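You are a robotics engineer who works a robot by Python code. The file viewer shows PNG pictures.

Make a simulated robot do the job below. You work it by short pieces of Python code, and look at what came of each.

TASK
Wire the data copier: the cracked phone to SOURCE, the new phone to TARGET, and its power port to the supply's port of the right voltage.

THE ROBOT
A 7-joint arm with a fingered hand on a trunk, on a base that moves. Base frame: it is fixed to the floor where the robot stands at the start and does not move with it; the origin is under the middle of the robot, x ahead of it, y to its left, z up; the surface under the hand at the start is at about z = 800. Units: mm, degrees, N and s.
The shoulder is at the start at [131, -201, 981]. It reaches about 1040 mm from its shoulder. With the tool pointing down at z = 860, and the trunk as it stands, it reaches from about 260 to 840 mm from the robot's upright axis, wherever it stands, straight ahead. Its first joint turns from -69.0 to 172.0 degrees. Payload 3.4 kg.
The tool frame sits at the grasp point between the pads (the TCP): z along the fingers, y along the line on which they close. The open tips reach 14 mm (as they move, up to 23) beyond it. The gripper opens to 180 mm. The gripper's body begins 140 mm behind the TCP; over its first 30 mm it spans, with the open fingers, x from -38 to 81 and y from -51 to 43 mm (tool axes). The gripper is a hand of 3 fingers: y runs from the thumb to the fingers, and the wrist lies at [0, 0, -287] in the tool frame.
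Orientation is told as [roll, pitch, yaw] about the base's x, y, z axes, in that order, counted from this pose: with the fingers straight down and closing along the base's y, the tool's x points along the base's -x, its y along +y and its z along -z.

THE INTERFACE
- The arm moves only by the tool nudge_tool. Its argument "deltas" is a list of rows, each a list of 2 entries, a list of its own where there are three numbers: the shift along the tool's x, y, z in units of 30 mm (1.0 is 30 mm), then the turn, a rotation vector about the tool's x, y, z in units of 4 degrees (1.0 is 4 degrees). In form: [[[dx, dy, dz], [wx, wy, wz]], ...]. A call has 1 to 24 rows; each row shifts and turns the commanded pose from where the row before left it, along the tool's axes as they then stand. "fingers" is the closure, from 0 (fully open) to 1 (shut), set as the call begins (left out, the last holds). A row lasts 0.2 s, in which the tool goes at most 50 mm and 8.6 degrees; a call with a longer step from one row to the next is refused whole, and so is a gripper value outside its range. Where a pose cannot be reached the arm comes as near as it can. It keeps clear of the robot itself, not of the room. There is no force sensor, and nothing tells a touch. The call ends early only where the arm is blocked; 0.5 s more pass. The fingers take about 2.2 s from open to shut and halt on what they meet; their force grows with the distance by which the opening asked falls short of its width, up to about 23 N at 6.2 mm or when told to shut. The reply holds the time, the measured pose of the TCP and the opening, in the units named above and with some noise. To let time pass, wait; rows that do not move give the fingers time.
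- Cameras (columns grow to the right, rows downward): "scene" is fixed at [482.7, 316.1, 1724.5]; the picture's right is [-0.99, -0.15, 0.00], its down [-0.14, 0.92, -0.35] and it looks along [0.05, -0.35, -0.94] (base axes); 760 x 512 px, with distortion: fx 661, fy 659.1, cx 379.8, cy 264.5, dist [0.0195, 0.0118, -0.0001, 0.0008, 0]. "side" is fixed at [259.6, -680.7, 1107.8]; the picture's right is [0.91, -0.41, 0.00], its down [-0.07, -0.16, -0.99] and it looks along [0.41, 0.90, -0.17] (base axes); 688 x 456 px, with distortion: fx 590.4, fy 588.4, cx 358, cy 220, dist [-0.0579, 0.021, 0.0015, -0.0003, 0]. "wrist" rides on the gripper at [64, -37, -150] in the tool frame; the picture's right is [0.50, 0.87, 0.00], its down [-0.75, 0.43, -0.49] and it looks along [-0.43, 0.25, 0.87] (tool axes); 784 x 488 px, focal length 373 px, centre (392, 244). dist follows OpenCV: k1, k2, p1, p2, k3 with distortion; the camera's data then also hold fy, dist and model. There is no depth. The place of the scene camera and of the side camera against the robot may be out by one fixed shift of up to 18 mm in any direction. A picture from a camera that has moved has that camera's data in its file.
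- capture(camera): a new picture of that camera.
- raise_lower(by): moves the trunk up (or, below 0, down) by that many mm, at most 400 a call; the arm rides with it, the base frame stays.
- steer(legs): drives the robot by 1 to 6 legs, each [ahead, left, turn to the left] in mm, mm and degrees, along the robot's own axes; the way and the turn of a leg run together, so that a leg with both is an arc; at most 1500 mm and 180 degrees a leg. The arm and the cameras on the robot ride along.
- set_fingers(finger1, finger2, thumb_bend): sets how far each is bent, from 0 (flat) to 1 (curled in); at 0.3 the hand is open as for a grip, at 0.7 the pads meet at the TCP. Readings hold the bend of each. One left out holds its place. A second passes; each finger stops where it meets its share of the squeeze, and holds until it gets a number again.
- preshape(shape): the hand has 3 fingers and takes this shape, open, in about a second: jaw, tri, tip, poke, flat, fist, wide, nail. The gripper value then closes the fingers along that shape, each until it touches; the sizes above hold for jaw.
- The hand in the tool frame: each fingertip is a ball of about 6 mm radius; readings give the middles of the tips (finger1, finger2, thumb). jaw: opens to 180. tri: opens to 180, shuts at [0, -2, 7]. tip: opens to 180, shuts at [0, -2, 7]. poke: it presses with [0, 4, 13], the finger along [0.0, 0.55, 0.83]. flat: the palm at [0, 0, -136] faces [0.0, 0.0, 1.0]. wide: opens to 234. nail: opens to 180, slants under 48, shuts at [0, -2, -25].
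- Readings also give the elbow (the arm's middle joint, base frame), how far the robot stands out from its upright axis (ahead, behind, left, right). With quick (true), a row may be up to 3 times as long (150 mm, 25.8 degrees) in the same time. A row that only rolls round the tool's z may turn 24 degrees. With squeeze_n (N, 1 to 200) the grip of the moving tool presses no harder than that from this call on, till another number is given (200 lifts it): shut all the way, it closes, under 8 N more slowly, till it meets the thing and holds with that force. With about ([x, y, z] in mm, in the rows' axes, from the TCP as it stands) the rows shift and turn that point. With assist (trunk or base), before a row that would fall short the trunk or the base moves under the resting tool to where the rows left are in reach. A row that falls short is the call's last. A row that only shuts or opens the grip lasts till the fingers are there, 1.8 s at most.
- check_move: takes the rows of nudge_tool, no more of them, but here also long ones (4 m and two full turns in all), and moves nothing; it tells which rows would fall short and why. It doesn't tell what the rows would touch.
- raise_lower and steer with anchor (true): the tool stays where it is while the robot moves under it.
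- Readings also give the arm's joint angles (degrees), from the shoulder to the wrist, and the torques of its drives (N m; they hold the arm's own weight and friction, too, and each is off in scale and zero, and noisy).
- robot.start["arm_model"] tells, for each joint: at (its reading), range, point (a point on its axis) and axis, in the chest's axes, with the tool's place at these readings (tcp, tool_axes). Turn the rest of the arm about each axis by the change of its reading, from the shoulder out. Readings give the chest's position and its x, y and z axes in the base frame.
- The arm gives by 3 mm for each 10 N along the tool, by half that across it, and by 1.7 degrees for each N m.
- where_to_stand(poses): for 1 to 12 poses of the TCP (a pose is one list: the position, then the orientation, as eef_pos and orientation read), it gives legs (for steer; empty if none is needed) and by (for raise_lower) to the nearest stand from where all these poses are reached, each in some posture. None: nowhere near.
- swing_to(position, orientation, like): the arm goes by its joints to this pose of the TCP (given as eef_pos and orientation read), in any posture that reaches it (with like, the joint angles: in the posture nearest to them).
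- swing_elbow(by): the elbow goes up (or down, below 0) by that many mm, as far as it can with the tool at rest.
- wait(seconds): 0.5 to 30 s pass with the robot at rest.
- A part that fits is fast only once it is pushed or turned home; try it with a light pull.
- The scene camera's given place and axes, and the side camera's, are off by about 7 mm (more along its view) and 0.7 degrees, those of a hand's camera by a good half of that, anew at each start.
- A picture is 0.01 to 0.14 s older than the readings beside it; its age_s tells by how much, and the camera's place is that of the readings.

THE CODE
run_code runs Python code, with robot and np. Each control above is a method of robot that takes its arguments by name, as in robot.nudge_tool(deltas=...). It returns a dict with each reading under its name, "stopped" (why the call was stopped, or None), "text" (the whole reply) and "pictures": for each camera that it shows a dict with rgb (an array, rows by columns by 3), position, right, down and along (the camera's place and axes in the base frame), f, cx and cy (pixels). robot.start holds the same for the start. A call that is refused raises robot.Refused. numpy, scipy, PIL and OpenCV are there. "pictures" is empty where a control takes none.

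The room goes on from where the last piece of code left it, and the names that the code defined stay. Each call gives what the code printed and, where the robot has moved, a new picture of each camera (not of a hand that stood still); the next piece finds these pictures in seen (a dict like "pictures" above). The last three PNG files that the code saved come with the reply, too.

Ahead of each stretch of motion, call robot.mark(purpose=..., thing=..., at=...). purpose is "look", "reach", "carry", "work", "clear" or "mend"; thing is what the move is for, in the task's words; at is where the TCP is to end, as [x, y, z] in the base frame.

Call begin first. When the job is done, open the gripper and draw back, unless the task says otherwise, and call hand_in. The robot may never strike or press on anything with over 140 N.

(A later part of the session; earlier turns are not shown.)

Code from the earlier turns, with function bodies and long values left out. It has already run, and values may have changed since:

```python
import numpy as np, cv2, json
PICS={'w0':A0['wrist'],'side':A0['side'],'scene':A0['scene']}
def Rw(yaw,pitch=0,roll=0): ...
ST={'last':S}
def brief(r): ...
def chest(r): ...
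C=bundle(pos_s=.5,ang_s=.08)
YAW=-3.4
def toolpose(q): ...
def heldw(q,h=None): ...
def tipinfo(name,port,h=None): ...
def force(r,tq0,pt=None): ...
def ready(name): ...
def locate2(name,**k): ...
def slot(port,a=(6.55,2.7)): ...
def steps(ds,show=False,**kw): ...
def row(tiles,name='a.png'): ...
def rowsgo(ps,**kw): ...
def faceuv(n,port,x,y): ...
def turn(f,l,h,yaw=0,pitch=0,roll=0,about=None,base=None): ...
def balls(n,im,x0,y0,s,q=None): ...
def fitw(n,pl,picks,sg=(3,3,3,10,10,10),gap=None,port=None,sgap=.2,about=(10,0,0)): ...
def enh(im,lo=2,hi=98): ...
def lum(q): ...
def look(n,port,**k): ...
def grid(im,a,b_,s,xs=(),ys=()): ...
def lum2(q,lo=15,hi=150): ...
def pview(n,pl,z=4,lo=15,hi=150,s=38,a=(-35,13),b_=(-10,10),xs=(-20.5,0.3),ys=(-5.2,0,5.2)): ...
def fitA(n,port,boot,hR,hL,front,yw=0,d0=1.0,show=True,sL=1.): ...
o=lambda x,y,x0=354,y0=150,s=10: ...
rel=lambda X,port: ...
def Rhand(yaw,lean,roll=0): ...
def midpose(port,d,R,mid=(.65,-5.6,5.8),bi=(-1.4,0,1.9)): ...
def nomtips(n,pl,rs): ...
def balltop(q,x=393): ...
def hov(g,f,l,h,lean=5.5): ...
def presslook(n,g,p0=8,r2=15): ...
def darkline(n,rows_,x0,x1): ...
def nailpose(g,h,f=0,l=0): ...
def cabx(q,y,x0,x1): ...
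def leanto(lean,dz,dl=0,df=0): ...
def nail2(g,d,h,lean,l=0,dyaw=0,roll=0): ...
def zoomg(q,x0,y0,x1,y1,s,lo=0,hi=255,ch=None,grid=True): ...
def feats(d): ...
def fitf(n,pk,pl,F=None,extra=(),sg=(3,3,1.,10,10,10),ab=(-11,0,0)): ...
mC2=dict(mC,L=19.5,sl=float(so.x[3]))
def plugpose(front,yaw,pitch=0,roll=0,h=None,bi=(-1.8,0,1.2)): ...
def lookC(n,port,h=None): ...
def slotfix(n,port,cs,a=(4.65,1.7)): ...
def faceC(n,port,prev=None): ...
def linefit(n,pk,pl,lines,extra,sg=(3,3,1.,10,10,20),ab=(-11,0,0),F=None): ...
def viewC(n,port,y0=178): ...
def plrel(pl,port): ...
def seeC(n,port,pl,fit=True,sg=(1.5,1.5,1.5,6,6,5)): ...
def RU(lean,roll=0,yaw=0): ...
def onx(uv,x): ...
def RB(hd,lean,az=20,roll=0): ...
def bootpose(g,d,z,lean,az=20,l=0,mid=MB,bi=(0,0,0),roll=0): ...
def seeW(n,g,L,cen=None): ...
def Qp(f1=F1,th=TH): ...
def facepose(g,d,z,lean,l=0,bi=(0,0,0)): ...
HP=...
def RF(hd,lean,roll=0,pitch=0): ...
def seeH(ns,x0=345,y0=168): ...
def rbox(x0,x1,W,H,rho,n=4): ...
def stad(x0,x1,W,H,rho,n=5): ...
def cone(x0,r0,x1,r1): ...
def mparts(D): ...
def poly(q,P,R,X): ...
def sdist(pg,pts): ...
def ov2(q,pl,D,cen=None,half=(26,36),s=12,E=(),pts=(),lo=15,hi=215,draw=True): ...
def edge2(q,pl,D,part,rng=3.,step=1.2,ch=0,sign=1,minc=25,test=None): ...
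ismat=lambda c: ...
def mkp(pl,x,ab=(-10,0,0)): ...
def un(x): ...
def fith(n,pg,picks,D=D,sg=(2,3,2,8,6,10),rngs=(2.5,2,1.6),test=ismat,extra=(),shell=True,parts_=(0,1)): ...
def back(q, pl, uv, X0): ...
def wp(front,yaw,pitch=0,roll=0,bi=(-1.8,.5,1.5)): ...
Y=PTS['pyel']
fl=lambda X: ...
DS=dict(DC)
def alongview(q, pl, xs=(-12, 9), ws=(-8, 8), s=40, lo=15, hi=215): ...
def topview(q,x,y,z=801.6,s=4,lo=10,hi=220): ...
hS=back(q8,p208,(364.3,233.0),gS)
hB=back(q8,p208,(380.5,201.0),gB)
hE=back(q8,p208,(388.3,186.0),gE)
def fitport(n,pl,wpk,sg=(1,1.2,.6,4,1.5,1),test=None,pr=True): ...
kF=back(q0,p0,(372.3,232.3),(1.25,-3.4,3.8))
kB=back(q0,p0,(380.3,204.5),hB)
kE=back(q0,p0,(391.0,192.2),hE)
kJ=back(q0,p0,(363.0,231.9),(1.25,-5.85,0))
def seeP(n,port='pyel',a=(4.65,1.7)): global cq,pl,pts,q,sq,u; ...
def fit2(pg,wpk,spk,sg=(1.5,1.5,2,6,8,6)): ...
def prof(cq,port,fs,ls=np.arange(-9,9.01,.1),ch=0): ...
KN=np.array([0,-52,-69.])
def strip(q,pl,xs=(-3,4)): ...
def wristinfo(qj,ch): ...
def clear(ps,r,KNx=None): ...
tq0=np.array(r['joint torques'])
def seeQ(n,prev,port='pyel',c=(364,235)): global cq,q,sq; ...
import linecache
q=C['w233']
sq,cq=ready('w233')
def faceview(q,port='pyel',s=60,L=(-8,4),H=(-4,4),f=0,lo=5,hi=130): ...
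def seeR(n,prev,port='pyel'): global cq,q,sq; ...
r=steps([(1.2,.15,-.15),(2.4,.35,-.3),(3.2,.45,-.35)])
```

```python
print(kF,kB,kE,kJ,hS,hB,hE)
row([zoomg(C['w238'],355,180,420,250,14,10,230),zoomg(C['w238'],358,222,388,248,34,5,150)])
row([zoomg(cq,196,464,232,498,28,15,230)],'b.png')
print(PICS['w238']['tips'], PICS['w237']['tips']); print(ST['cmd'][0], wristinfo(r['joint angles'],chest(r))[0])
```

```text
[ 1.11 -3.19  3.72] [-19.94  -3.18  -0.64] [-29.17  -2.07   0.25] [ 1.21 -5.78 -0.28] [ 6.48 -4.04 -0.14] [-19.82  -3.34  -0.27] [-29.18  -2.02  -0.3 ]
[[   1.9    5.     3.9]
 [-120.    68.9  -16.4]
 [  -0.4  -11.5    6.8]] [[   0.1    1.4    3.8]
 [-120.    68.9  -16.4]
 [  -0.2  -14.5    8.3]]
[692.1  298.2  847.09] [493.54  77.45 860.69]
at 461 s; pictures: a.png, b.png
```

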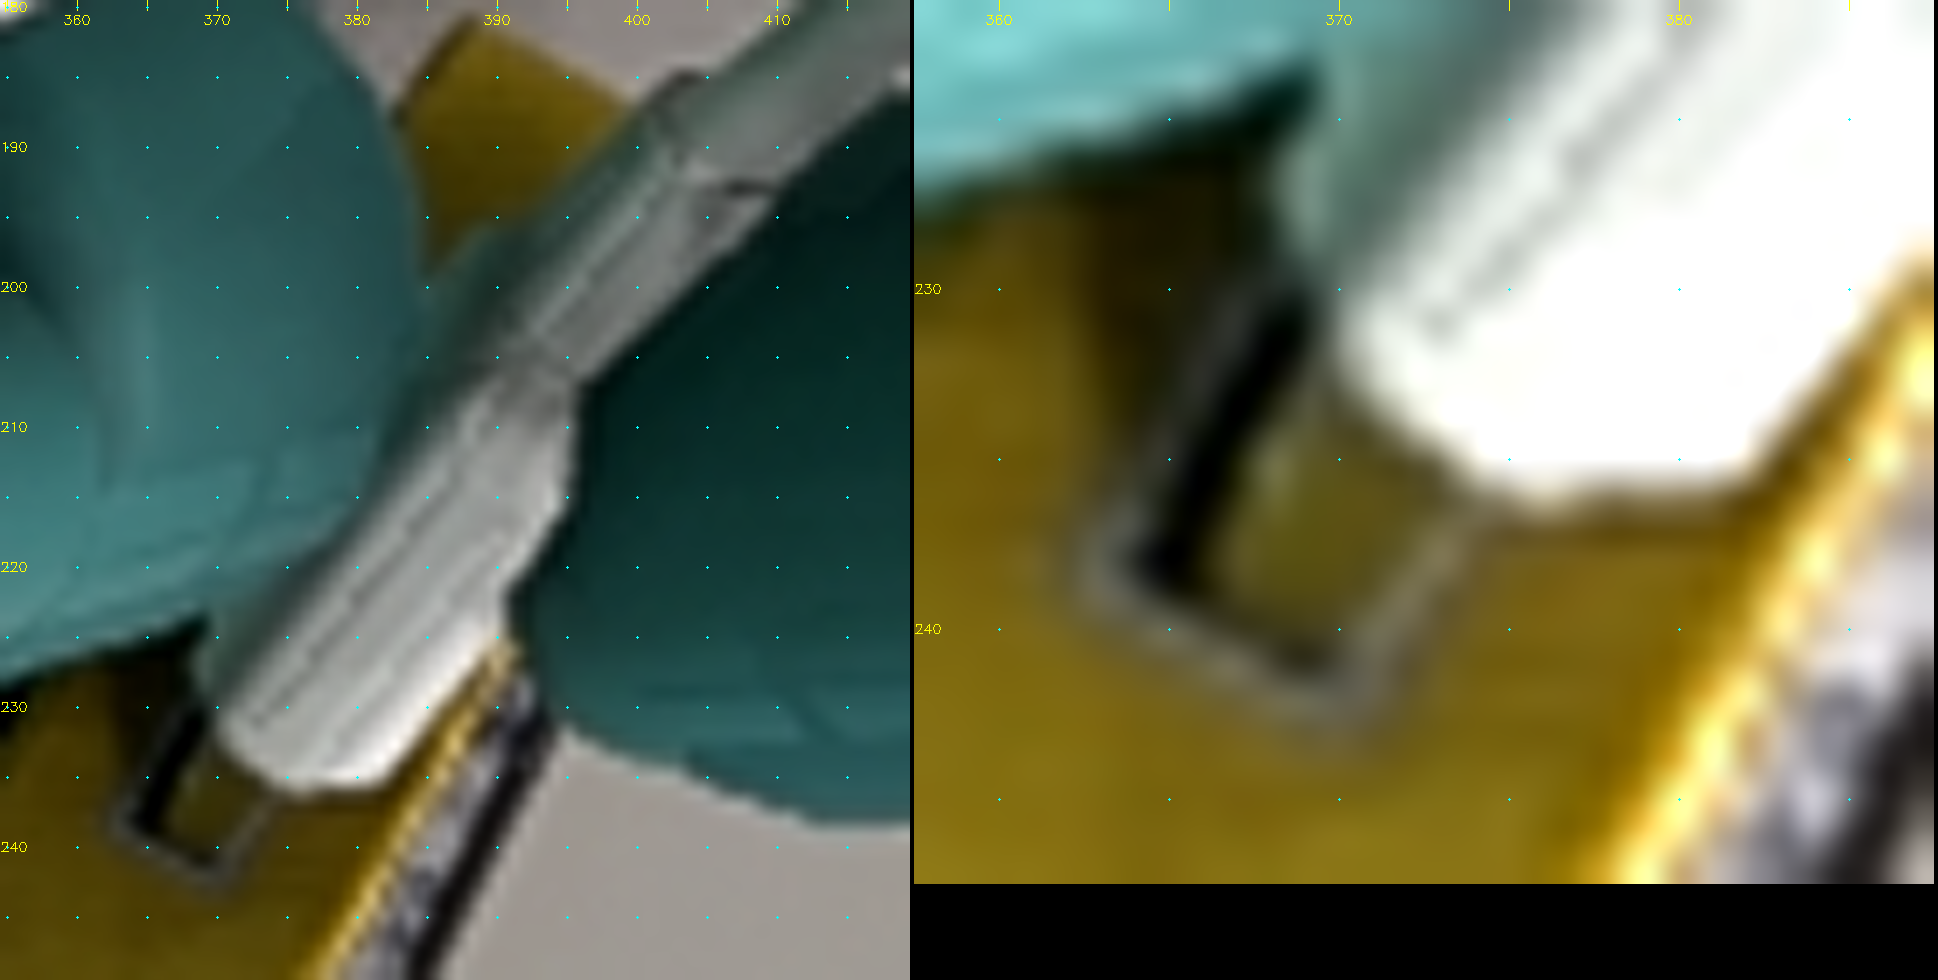

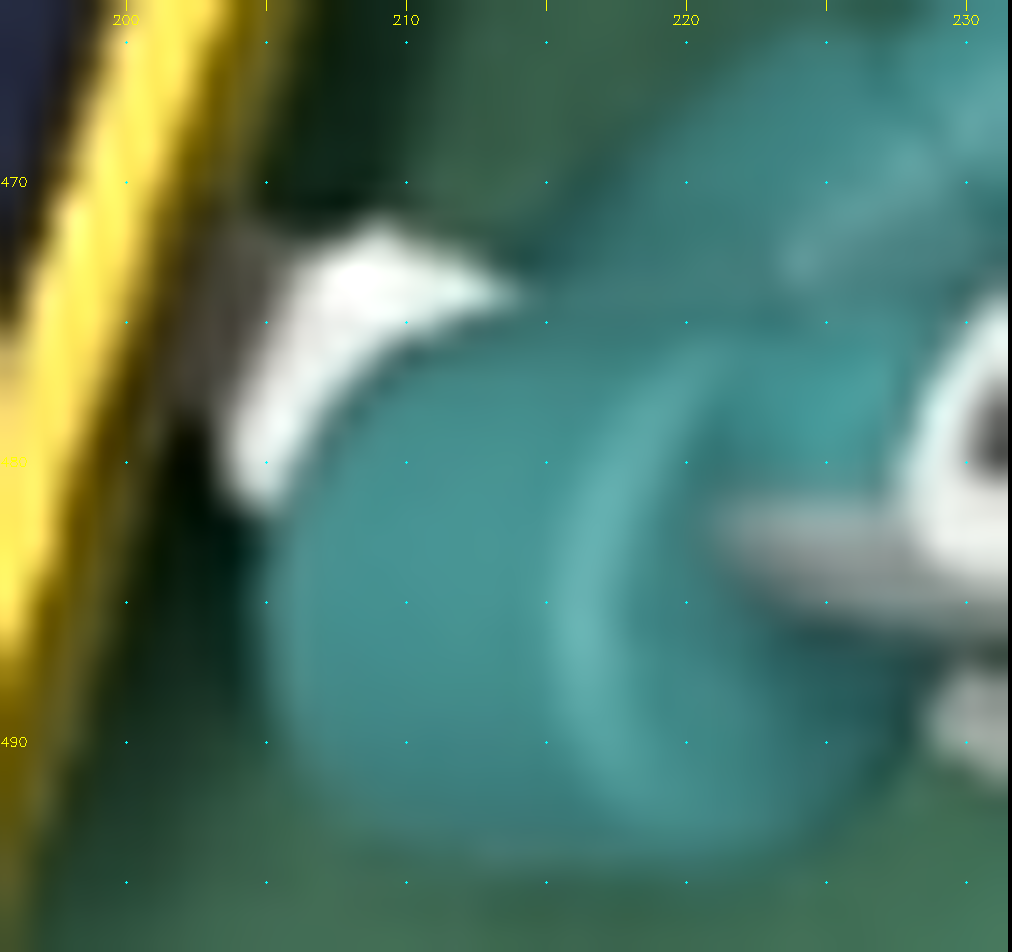

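```python
slotfix('w238','pyel',[(363.2,238.3),None,(369.9,241.7),None]); q=C['w238']
pl=heldw(q); pg=(Y+Rw(YAW)@np.array([-7.3,1.0,2.0]),Rw(YAW)@Rw(-11,13,0),mC2)
wpk=[((7.5,-4.1,0),(368.3,239.9),.5),(kJ,(372.3,234.3),.5),(kF,(382.0,235.2),.7),(kB,(391.8,208.0),.7),((1.25,-3.4,-3.8),(368.2,227.0),.7),(kE,(404.5,195.0),.7)]
spk=[((7.0,-4.15,0),(203.4,471.7),.6),((6.0,4.15,0),(202.3,478.6),.6),((1.25,0,3.8),(204.9,476.0),.5),((1.25,-3.4,3.8),(206.1,473.4),.6),((-1,-5.9,1),(209.8,471.8),.5),((-5,-5.9,1),(213.0,473.5),.7)]
pl_=fit2(pg,wpk,spk,sg=(2,2,2,6,6,6))
P2,R2=toolpose(q); H238=(R2.T@(pl_[0]-P2),R2.T@pl_[1],mC2); tipinfo('w238','pyel',H238); print('tool',P2,'knuckle',(P2+R2@KN).round(1),'f2',(P2+R2@HP['f2tip']).round(0))
T=P2+PICS['w238']['tips'][[0,2]]@R2.T; print('tips in plug',((T-pl_[0])@pl_[1]).round(1).tolist(),'in port',((T-Y)@Rw(YAW)).round(1).tolist())
pts=slot('pyel',(4.65,1.7))
row([ov2(q,pl_,DS,cen=(385,215),half=(28,32),s=14,pts=pts,hi=190),ov2(cq,pl_,DS,cen=(208,477),half=(13,11),s=36,pts=pts,hi=220)])
a1=alongview(q,pl_,xs=(-14,18),s=40); row([a1[0]],'b.png')
```

```text
slot px off [[-4.0, 1.3], [-3.4, 1.5]]
y [-1.13 -1.58 -0.28  5.01 -3.05  0.15] sd [0.32 0.31 0.25 1.12 0.68 3.4 ] res [ 1.4 -2.  -0.6  1.2 -1.1  0.7  0.8 -0.9 -0.4  0.6 -0.1  0.2  0.7  0.  -1.  -0.   0.6  0.3  0.4  0.  -0.3  1.  -0.8 -0.3]
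tip: gap 0.82 left -0.30 up 0.89 ypr [-5.95  9.95  0.15]
tool [687.79 299.34 848.5 ] knuckle [638.  237.5 814.3] f2 [790. 225. 908.]
tips in plug [[-13.8, 0.1, 7.4], [-10.7, -1.2, -9.1]] in port [[-20.7, 1.9, 12.0], [-20.7, 0.6, -4.9]]
view angle about axis -6.2 off axis 39.7
at 461 s; pictures: a.png, b.png
```

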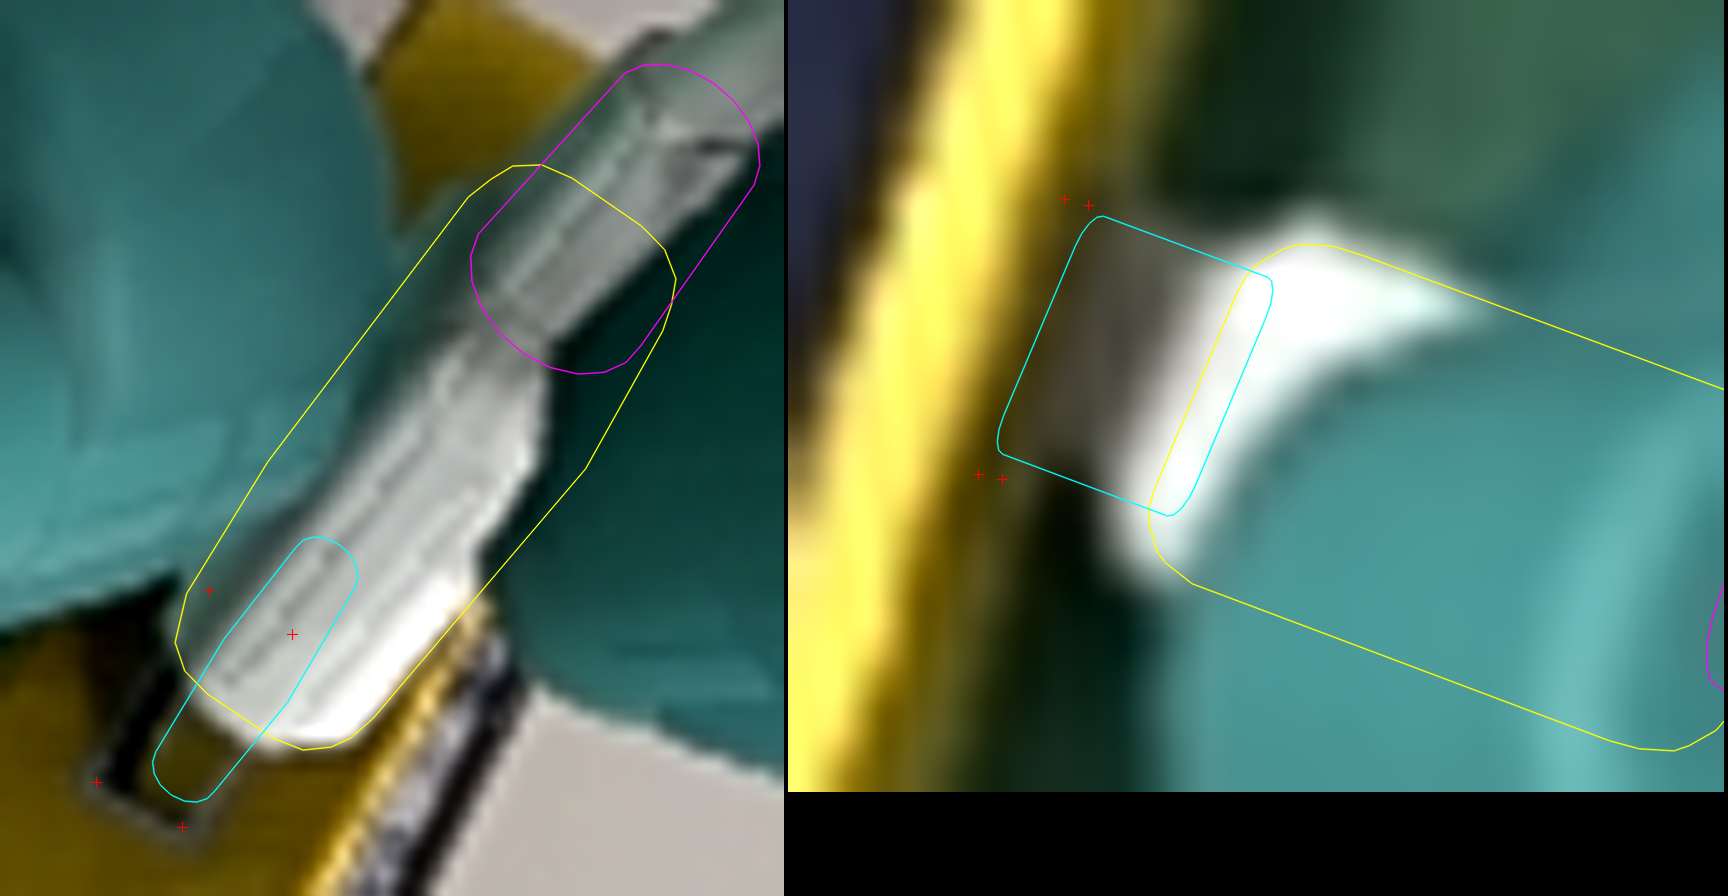

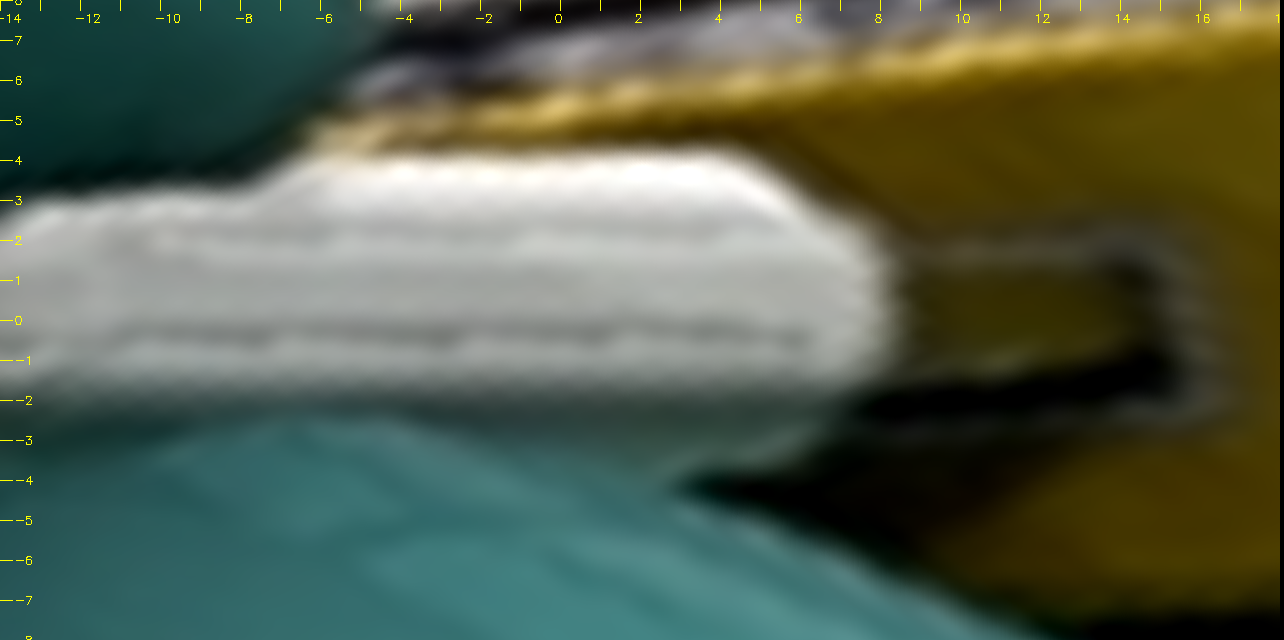

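```python
HELD=H238; b0=ST['cmd']; pin_=b0[0]+b0[1]@np.array([.7,-3.2,5.3])
ps=[turn(-.3,-1.5,-.7,pitch=.3,roll=-.35,about=pin_,base=b0),turn(-.3,-2.6,-1.5,pitch=.6,roll=-.7,about=pin_,base=b0),turn(-.2,-3.2,-2.1,pitch=.7,roll=-.85,about=pin_,base=b0)]
print([round((p_+R_@KN)[2]-(b0[0]+b0[1]@KN)[2]+814.3,1) for p_,R_ in ps],clear(ps,ST['last'])[-1])
r=rowsgo(ps); brief(r); print('F',force(r,tq0))
seeR('w239','w238'); prof(cq,'pyel',[(-3,.1),(-7,1)])
row([zoomg(C['w239'],355,180,420,250,14,10,230),zoomg(C['w239'],358,222,388,248,34,5,150)],'c.png')
```

```text
[np.float64(814.3), np.float64(814.1), np.float64(813.8)] ([118.0, 43.0, -110.0, 92.0, 23.0, 7.0, 72.0], [494.0, 74.0, 864.0])
{'stopped': None, 'clock': 461.7, 'eef_pos': [689.6, 296.4, 847.7], 'orientation': [75.8, 5.4, -36.4], 'bend': [0.72, 0.0, 0.66], 'fingertips': [[1.0, -1.1, 4.6], [-120.0, 68.9, -16.4], [0.1, -16.3, 8.0]], 'joint angles': [117.3, 43.0, -108.9, 91.7, 23.2, 7.0, 72.1], 'joint torques': [24.49, 0.68, 9.64, -2.88, -0.16, -0.45, 0.0], 'elbow': [244.4, -156.3, 968.3]}
F [ 1.8  -1.67 -0.81]
w239 [('cAR', 0.98, [-1.0, 0.5])]
cost 1.5 n 1
w239 tool [689.03 297.86 848.19] minus cmd [-2.74  2.79  3.13] [0.56 0.04 0.15]
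f -3 edges -5.00 3.30 centre -0.85 width 8.30 peak 136.0
f -7 edges -5.80 4.20 centre -0.80 width 10.00 peak 201.0
at 462 s; pictures: scene, wrist, side, a.png, b.png, c.png
```

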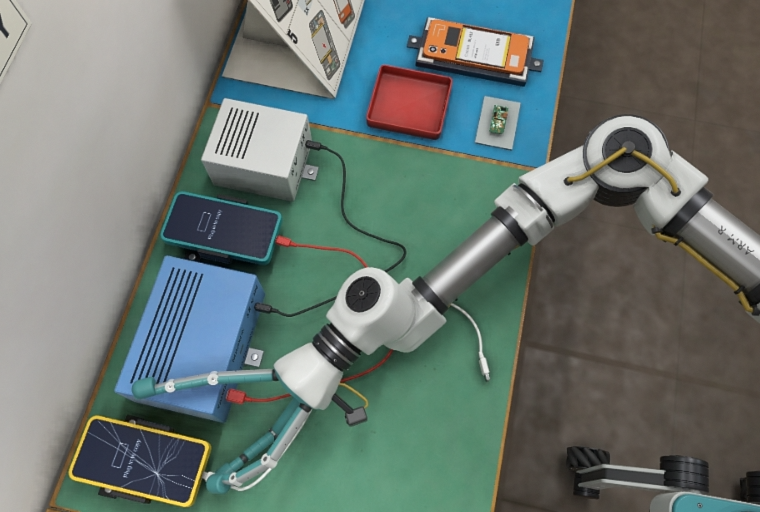

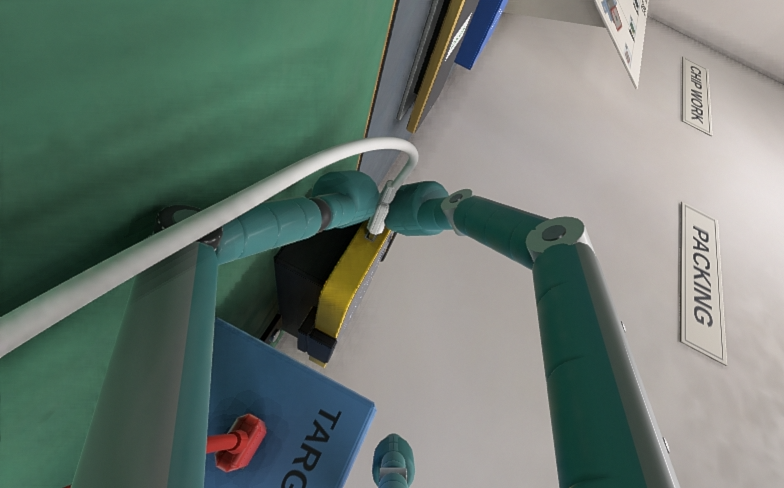

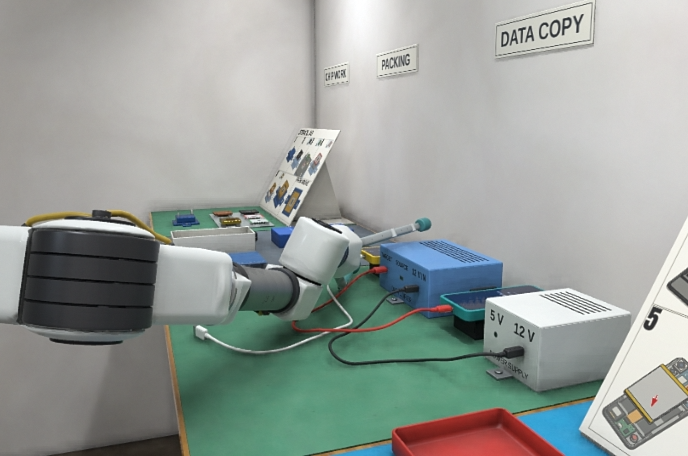

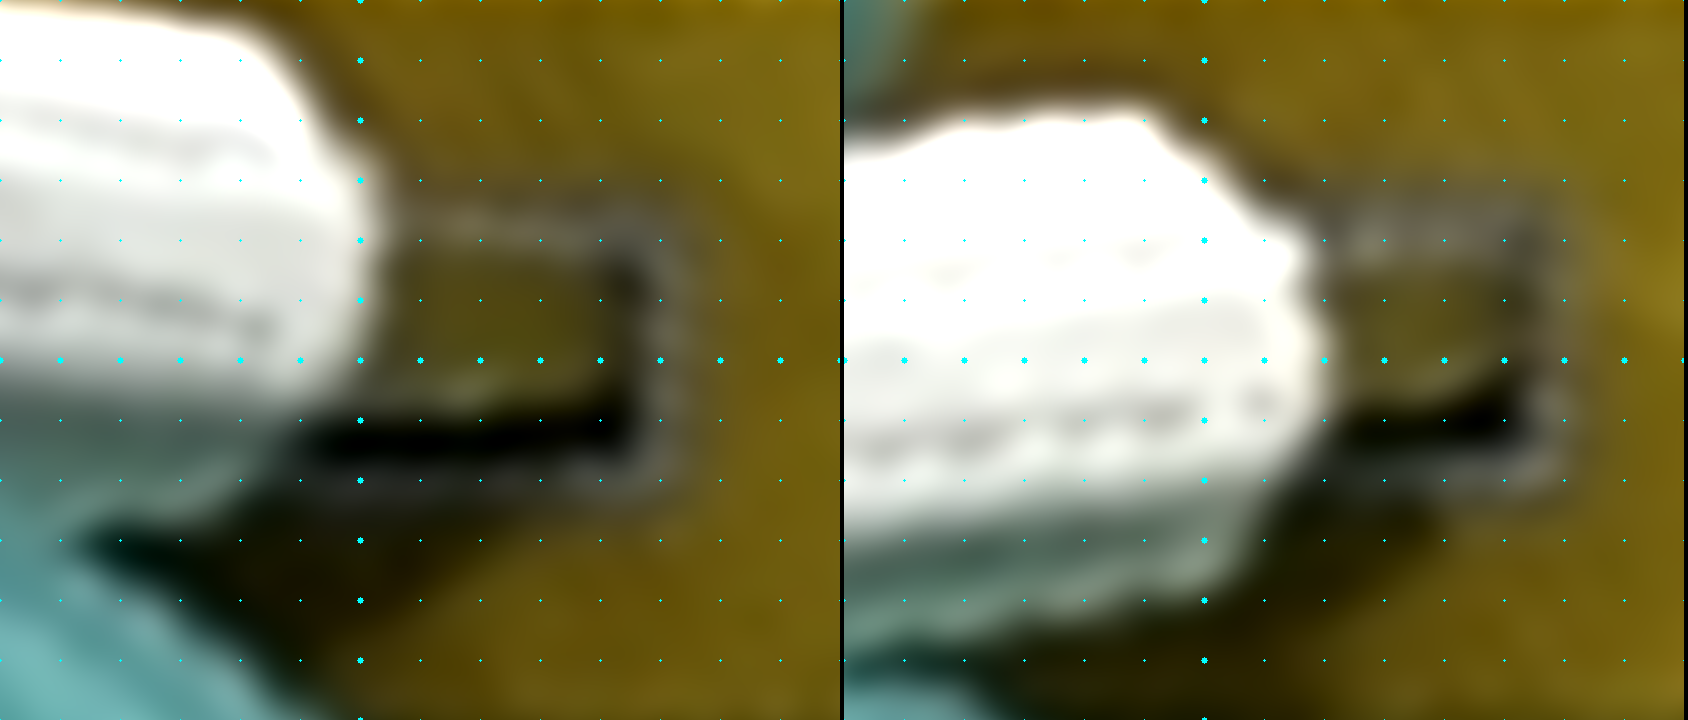

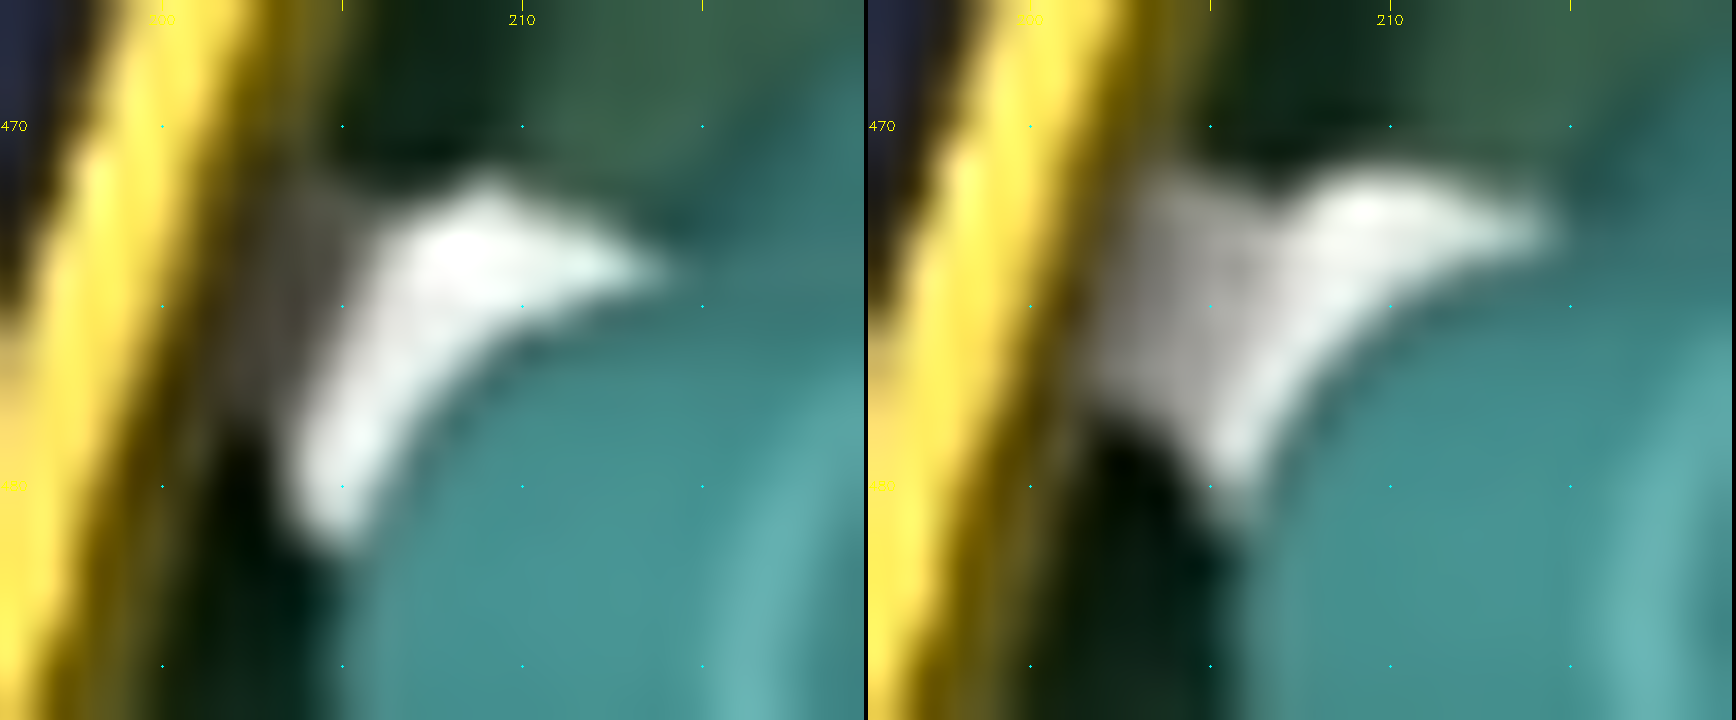

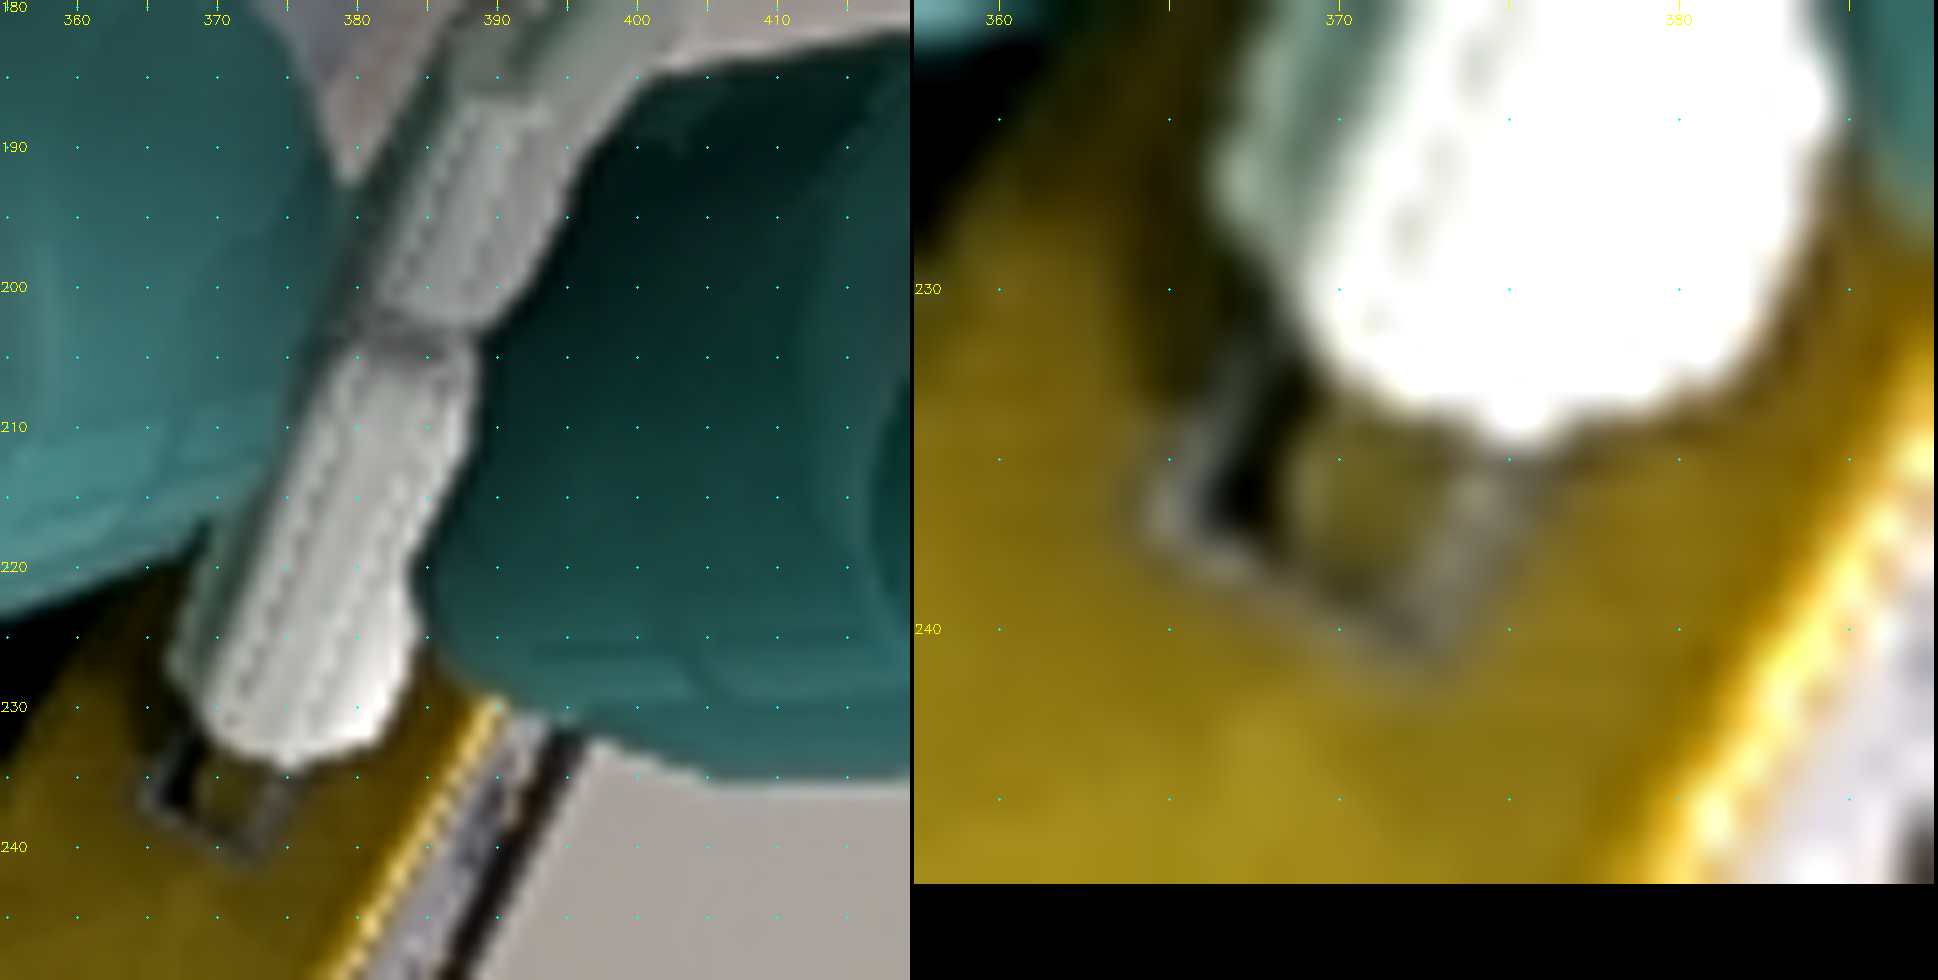

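```python
for i in range(205,240):
    n='w%d'%i
    if n not in C: continue
    P2,R2=toolpose(C[n]); t=PICS[n]['tips']; kn=np.array([0,-52+(t[2][1]+11.5)*.83,-69.3])
    print(n,'port',((P2-Y)@Rw(YAW)).round(1).tolist(),'zdown %.1f'%np.degrees(np.arcsin(-R2[2,2])),'F1',t[0].tolist(),'T',t[2].tolist(),'kn %.1f'%(P2+R2@kn)[2])
import re
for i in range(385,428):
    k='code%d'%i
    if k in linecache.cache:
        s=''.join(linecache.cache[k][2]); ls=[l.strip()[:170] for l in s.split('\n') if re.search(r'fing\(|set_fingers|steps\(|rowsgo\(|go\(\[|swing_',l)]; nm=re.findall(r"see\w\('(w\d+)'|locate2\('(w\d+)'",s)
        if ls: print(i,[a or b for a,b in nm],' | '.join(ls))
```

```text
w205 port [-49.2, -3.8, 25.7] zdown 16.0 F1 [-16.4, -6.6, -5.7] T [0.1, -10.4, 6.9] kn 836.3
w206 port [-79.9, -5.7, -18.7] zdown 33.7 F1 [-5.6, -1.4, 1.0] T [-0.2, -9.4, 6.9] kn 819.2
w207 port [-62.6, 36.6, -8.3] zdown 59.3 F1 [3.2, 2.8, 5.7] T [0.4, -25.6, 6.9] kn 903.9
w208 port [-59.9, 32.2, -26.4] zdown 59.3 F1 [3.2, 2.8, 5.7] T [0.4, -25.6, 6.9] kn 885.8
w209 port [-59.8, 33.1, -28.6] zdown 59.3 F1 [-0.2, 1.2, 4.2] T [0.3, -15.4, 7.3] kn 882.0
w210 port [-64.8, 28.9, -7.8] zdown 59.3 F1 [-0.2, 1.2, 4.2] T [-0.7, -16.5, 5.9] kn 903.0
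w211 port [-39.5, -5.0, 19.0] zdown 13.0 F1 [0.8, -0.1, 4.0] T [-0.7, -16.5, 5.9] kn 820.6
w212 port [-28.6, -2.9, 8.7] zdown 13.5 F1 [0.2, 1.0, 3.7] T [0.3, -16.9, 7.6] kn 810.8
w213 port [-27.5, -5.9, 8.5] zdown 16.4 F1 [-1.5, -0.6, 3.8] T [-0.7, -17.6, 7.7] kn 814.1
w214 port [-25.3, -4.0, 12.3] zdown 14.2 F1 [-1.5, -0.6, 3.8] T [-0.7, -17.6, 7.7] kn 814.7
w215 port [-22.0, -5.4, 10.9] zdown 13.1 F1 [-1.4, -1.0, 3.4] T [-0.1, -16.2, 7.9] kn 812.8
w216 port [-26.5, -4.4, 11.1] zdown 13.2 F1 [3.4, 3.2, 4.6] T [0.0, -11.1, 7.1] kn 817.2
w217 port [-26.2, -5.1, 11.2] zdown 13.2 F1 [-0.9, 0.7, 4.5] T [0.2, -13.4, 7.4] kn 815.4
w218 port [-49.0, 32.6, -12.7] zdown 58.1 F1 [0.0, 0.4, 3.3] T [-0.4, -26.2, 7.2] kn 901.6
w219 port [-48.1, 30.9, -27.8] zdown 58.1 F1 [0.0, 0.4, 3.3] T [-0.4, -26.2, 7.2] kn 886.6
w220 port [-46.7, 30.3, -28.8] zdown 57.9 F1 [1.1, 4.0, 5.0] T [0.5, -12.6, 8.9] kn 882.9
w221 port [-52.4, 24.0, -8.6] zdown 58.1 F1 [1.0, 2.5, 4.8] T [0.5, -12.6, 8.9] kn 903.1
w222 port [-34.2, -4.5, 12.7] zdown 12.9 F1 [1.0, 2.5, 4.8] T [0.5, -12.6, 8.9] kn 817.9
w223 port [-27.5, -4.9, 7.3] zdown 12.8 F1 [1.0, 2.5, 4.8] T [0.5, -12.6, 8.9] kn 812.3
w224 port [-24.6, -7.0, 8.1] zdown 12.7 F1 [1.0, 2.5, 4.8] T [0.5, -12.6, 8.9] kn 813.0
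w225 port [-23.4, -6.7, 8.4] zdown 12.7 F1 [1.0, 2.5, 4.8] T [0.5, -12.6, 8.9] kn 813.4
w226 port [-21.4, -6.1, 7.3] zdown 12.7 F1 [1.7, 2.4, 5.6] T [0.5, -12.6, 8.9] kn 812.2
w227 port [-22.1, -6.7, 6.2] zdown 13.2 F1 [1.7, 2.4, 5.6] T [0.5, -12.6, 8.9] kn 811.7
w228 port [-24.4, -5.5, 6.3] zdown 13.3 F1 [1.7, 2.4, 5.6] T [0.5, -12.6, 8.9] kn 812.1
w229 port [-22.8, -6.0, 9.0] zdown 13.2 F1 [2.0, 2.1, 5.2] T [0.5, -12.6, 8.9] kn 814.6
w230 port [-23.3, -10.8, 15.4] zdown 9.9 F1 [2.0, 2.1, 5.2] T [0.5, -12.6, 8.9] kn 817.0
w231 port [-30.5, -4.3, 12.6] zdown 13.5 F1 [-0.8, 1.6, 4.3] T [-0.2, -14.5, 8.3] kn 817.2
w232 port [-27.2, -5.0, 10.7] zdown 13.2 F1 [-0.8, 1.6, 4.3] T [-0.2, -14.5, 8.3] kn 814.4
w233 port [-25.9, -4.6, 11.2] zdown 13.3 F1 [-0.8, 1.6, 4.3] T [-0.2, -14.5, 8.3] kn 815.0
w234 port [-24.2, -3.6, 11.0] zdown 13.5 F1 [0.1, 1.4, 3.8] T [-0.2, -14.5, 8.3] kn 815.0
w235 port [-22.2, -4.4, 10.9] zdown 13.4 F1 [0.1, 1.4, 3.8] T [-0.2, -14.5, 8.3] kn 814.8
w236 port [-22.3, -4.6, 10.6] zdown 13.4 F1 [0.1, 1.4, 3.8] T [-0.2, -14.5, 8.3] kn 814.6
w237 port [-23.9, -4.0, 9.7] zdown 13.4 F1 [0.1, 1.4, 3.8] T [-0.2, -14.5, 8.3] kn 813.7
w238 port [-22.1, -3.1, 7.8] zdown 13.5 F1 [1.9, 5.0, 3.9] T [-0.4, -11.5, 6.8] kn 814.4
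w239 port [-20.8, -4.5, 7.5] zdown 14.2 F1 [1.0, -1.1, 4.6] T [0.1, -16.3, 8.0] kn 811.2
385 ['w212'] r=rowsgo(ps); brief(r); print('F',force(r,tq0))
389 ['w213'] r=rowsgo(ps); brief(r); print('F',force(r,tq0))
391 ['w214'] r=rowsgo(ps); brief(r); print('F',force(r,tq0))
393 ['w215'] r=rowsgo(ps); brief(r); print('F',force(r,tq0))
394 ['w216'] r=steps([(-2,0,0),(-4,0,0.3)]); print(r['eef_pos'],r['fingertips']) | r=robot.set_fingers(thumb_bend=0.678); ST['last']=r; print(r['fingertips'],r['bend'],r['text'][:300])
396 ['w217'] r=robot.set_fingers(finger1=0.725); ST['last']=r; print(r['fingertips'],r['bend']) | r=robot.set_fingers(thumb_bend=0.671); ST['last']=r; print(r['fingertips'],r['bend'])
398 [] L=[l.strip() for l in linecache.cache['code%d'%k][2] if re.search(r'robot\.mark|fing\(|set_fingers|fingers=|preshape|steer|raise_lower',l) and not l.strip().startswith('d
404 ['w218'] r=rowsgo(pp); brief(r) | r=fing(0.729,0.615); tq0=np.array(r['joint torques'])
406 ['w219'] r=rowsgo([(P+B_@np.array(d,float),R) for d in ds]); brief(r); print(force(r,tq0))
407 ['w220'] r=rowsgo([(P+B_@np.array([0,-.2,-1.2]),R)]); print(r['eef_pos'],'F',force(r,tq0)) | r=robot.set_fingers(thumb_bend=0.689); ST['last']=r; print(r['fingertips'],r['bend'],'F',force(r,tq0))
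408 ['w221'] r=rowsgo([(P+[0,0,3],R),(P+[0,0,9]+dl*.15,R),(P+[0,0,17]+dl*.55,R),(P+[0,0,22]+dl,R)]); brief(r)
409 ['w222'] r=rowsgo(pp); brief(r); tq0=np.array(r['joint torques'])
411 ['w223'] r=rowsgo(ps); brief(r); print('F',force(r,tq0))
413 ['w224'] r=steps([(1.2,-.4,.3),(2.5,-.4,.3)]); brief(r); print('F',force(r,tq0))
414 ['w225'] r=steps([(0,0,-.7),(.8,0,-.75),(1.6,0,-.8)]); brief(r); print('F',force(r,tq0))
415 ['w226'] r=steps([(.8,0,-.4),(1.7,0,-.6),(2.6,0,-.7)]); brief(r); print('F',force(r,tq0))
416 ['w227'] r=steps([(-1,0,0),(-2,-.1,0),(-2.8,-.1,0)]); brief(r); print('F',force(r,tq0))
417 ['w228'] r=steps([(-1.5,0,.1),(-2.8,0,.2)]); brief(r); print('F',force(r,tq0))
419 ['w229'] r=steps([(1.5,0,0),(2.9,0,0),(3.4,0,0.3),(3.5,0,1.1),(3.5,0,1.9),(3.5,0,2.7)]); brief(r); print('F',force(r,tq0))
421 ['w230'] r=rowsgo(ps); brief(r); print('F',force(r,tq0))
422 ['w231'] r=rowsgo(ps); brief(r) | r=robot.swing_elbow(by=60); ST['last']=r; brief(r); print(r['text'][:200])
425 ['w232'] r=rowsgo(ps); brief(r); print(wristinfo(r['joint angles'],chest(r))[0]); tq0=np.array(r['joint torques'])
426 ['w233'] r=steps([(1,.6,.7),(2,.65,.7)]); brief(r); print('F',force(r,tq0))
at 462 s; pictures: none, as the robot has not moved
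```

```python
r=robot.set_fingers(thumb_bend=0.689); ST['last']=r; print(r['fingertips'],r['bend'],'F',force(r,tq0))
seeR('w240','w239'); prof(cq,'pyel',[(-3,.1),(-7,1),(-9,1)])
row([zoomg(C[m],355,175,420,250,9,10,230) for m in ('w238','w239','w240')],'c.png')
```

```text
[[0.5, 2.3, 3.6], [-120.0, 68.9, -16.4], [0.4, -14.1, 7.6]] [0.71, 0.0, 0.66] F [ 1.21 -1.59 -0.82]
w240 [('cAR', 0.99, [-0.7, -0.3])]
cost 0.8 n 1
w240 tool [689.42 297.1  848.33] minus cmd [-2.35  2.03  3.26] [ 0.56 -0.08  0.08]
f -3 edges -5.10 3.10 centre -1.00 width 8.20 peak 135.0
f -7 edges -5.80 4.80 centre -0.50 width 10.60 peak 203.0
f -9 edges -7.40 8.40 centre 0.50 width 15.80 peak 223.0
at 463 s; pictures: scene, wrist, side, a.png, b.png, c.png
```

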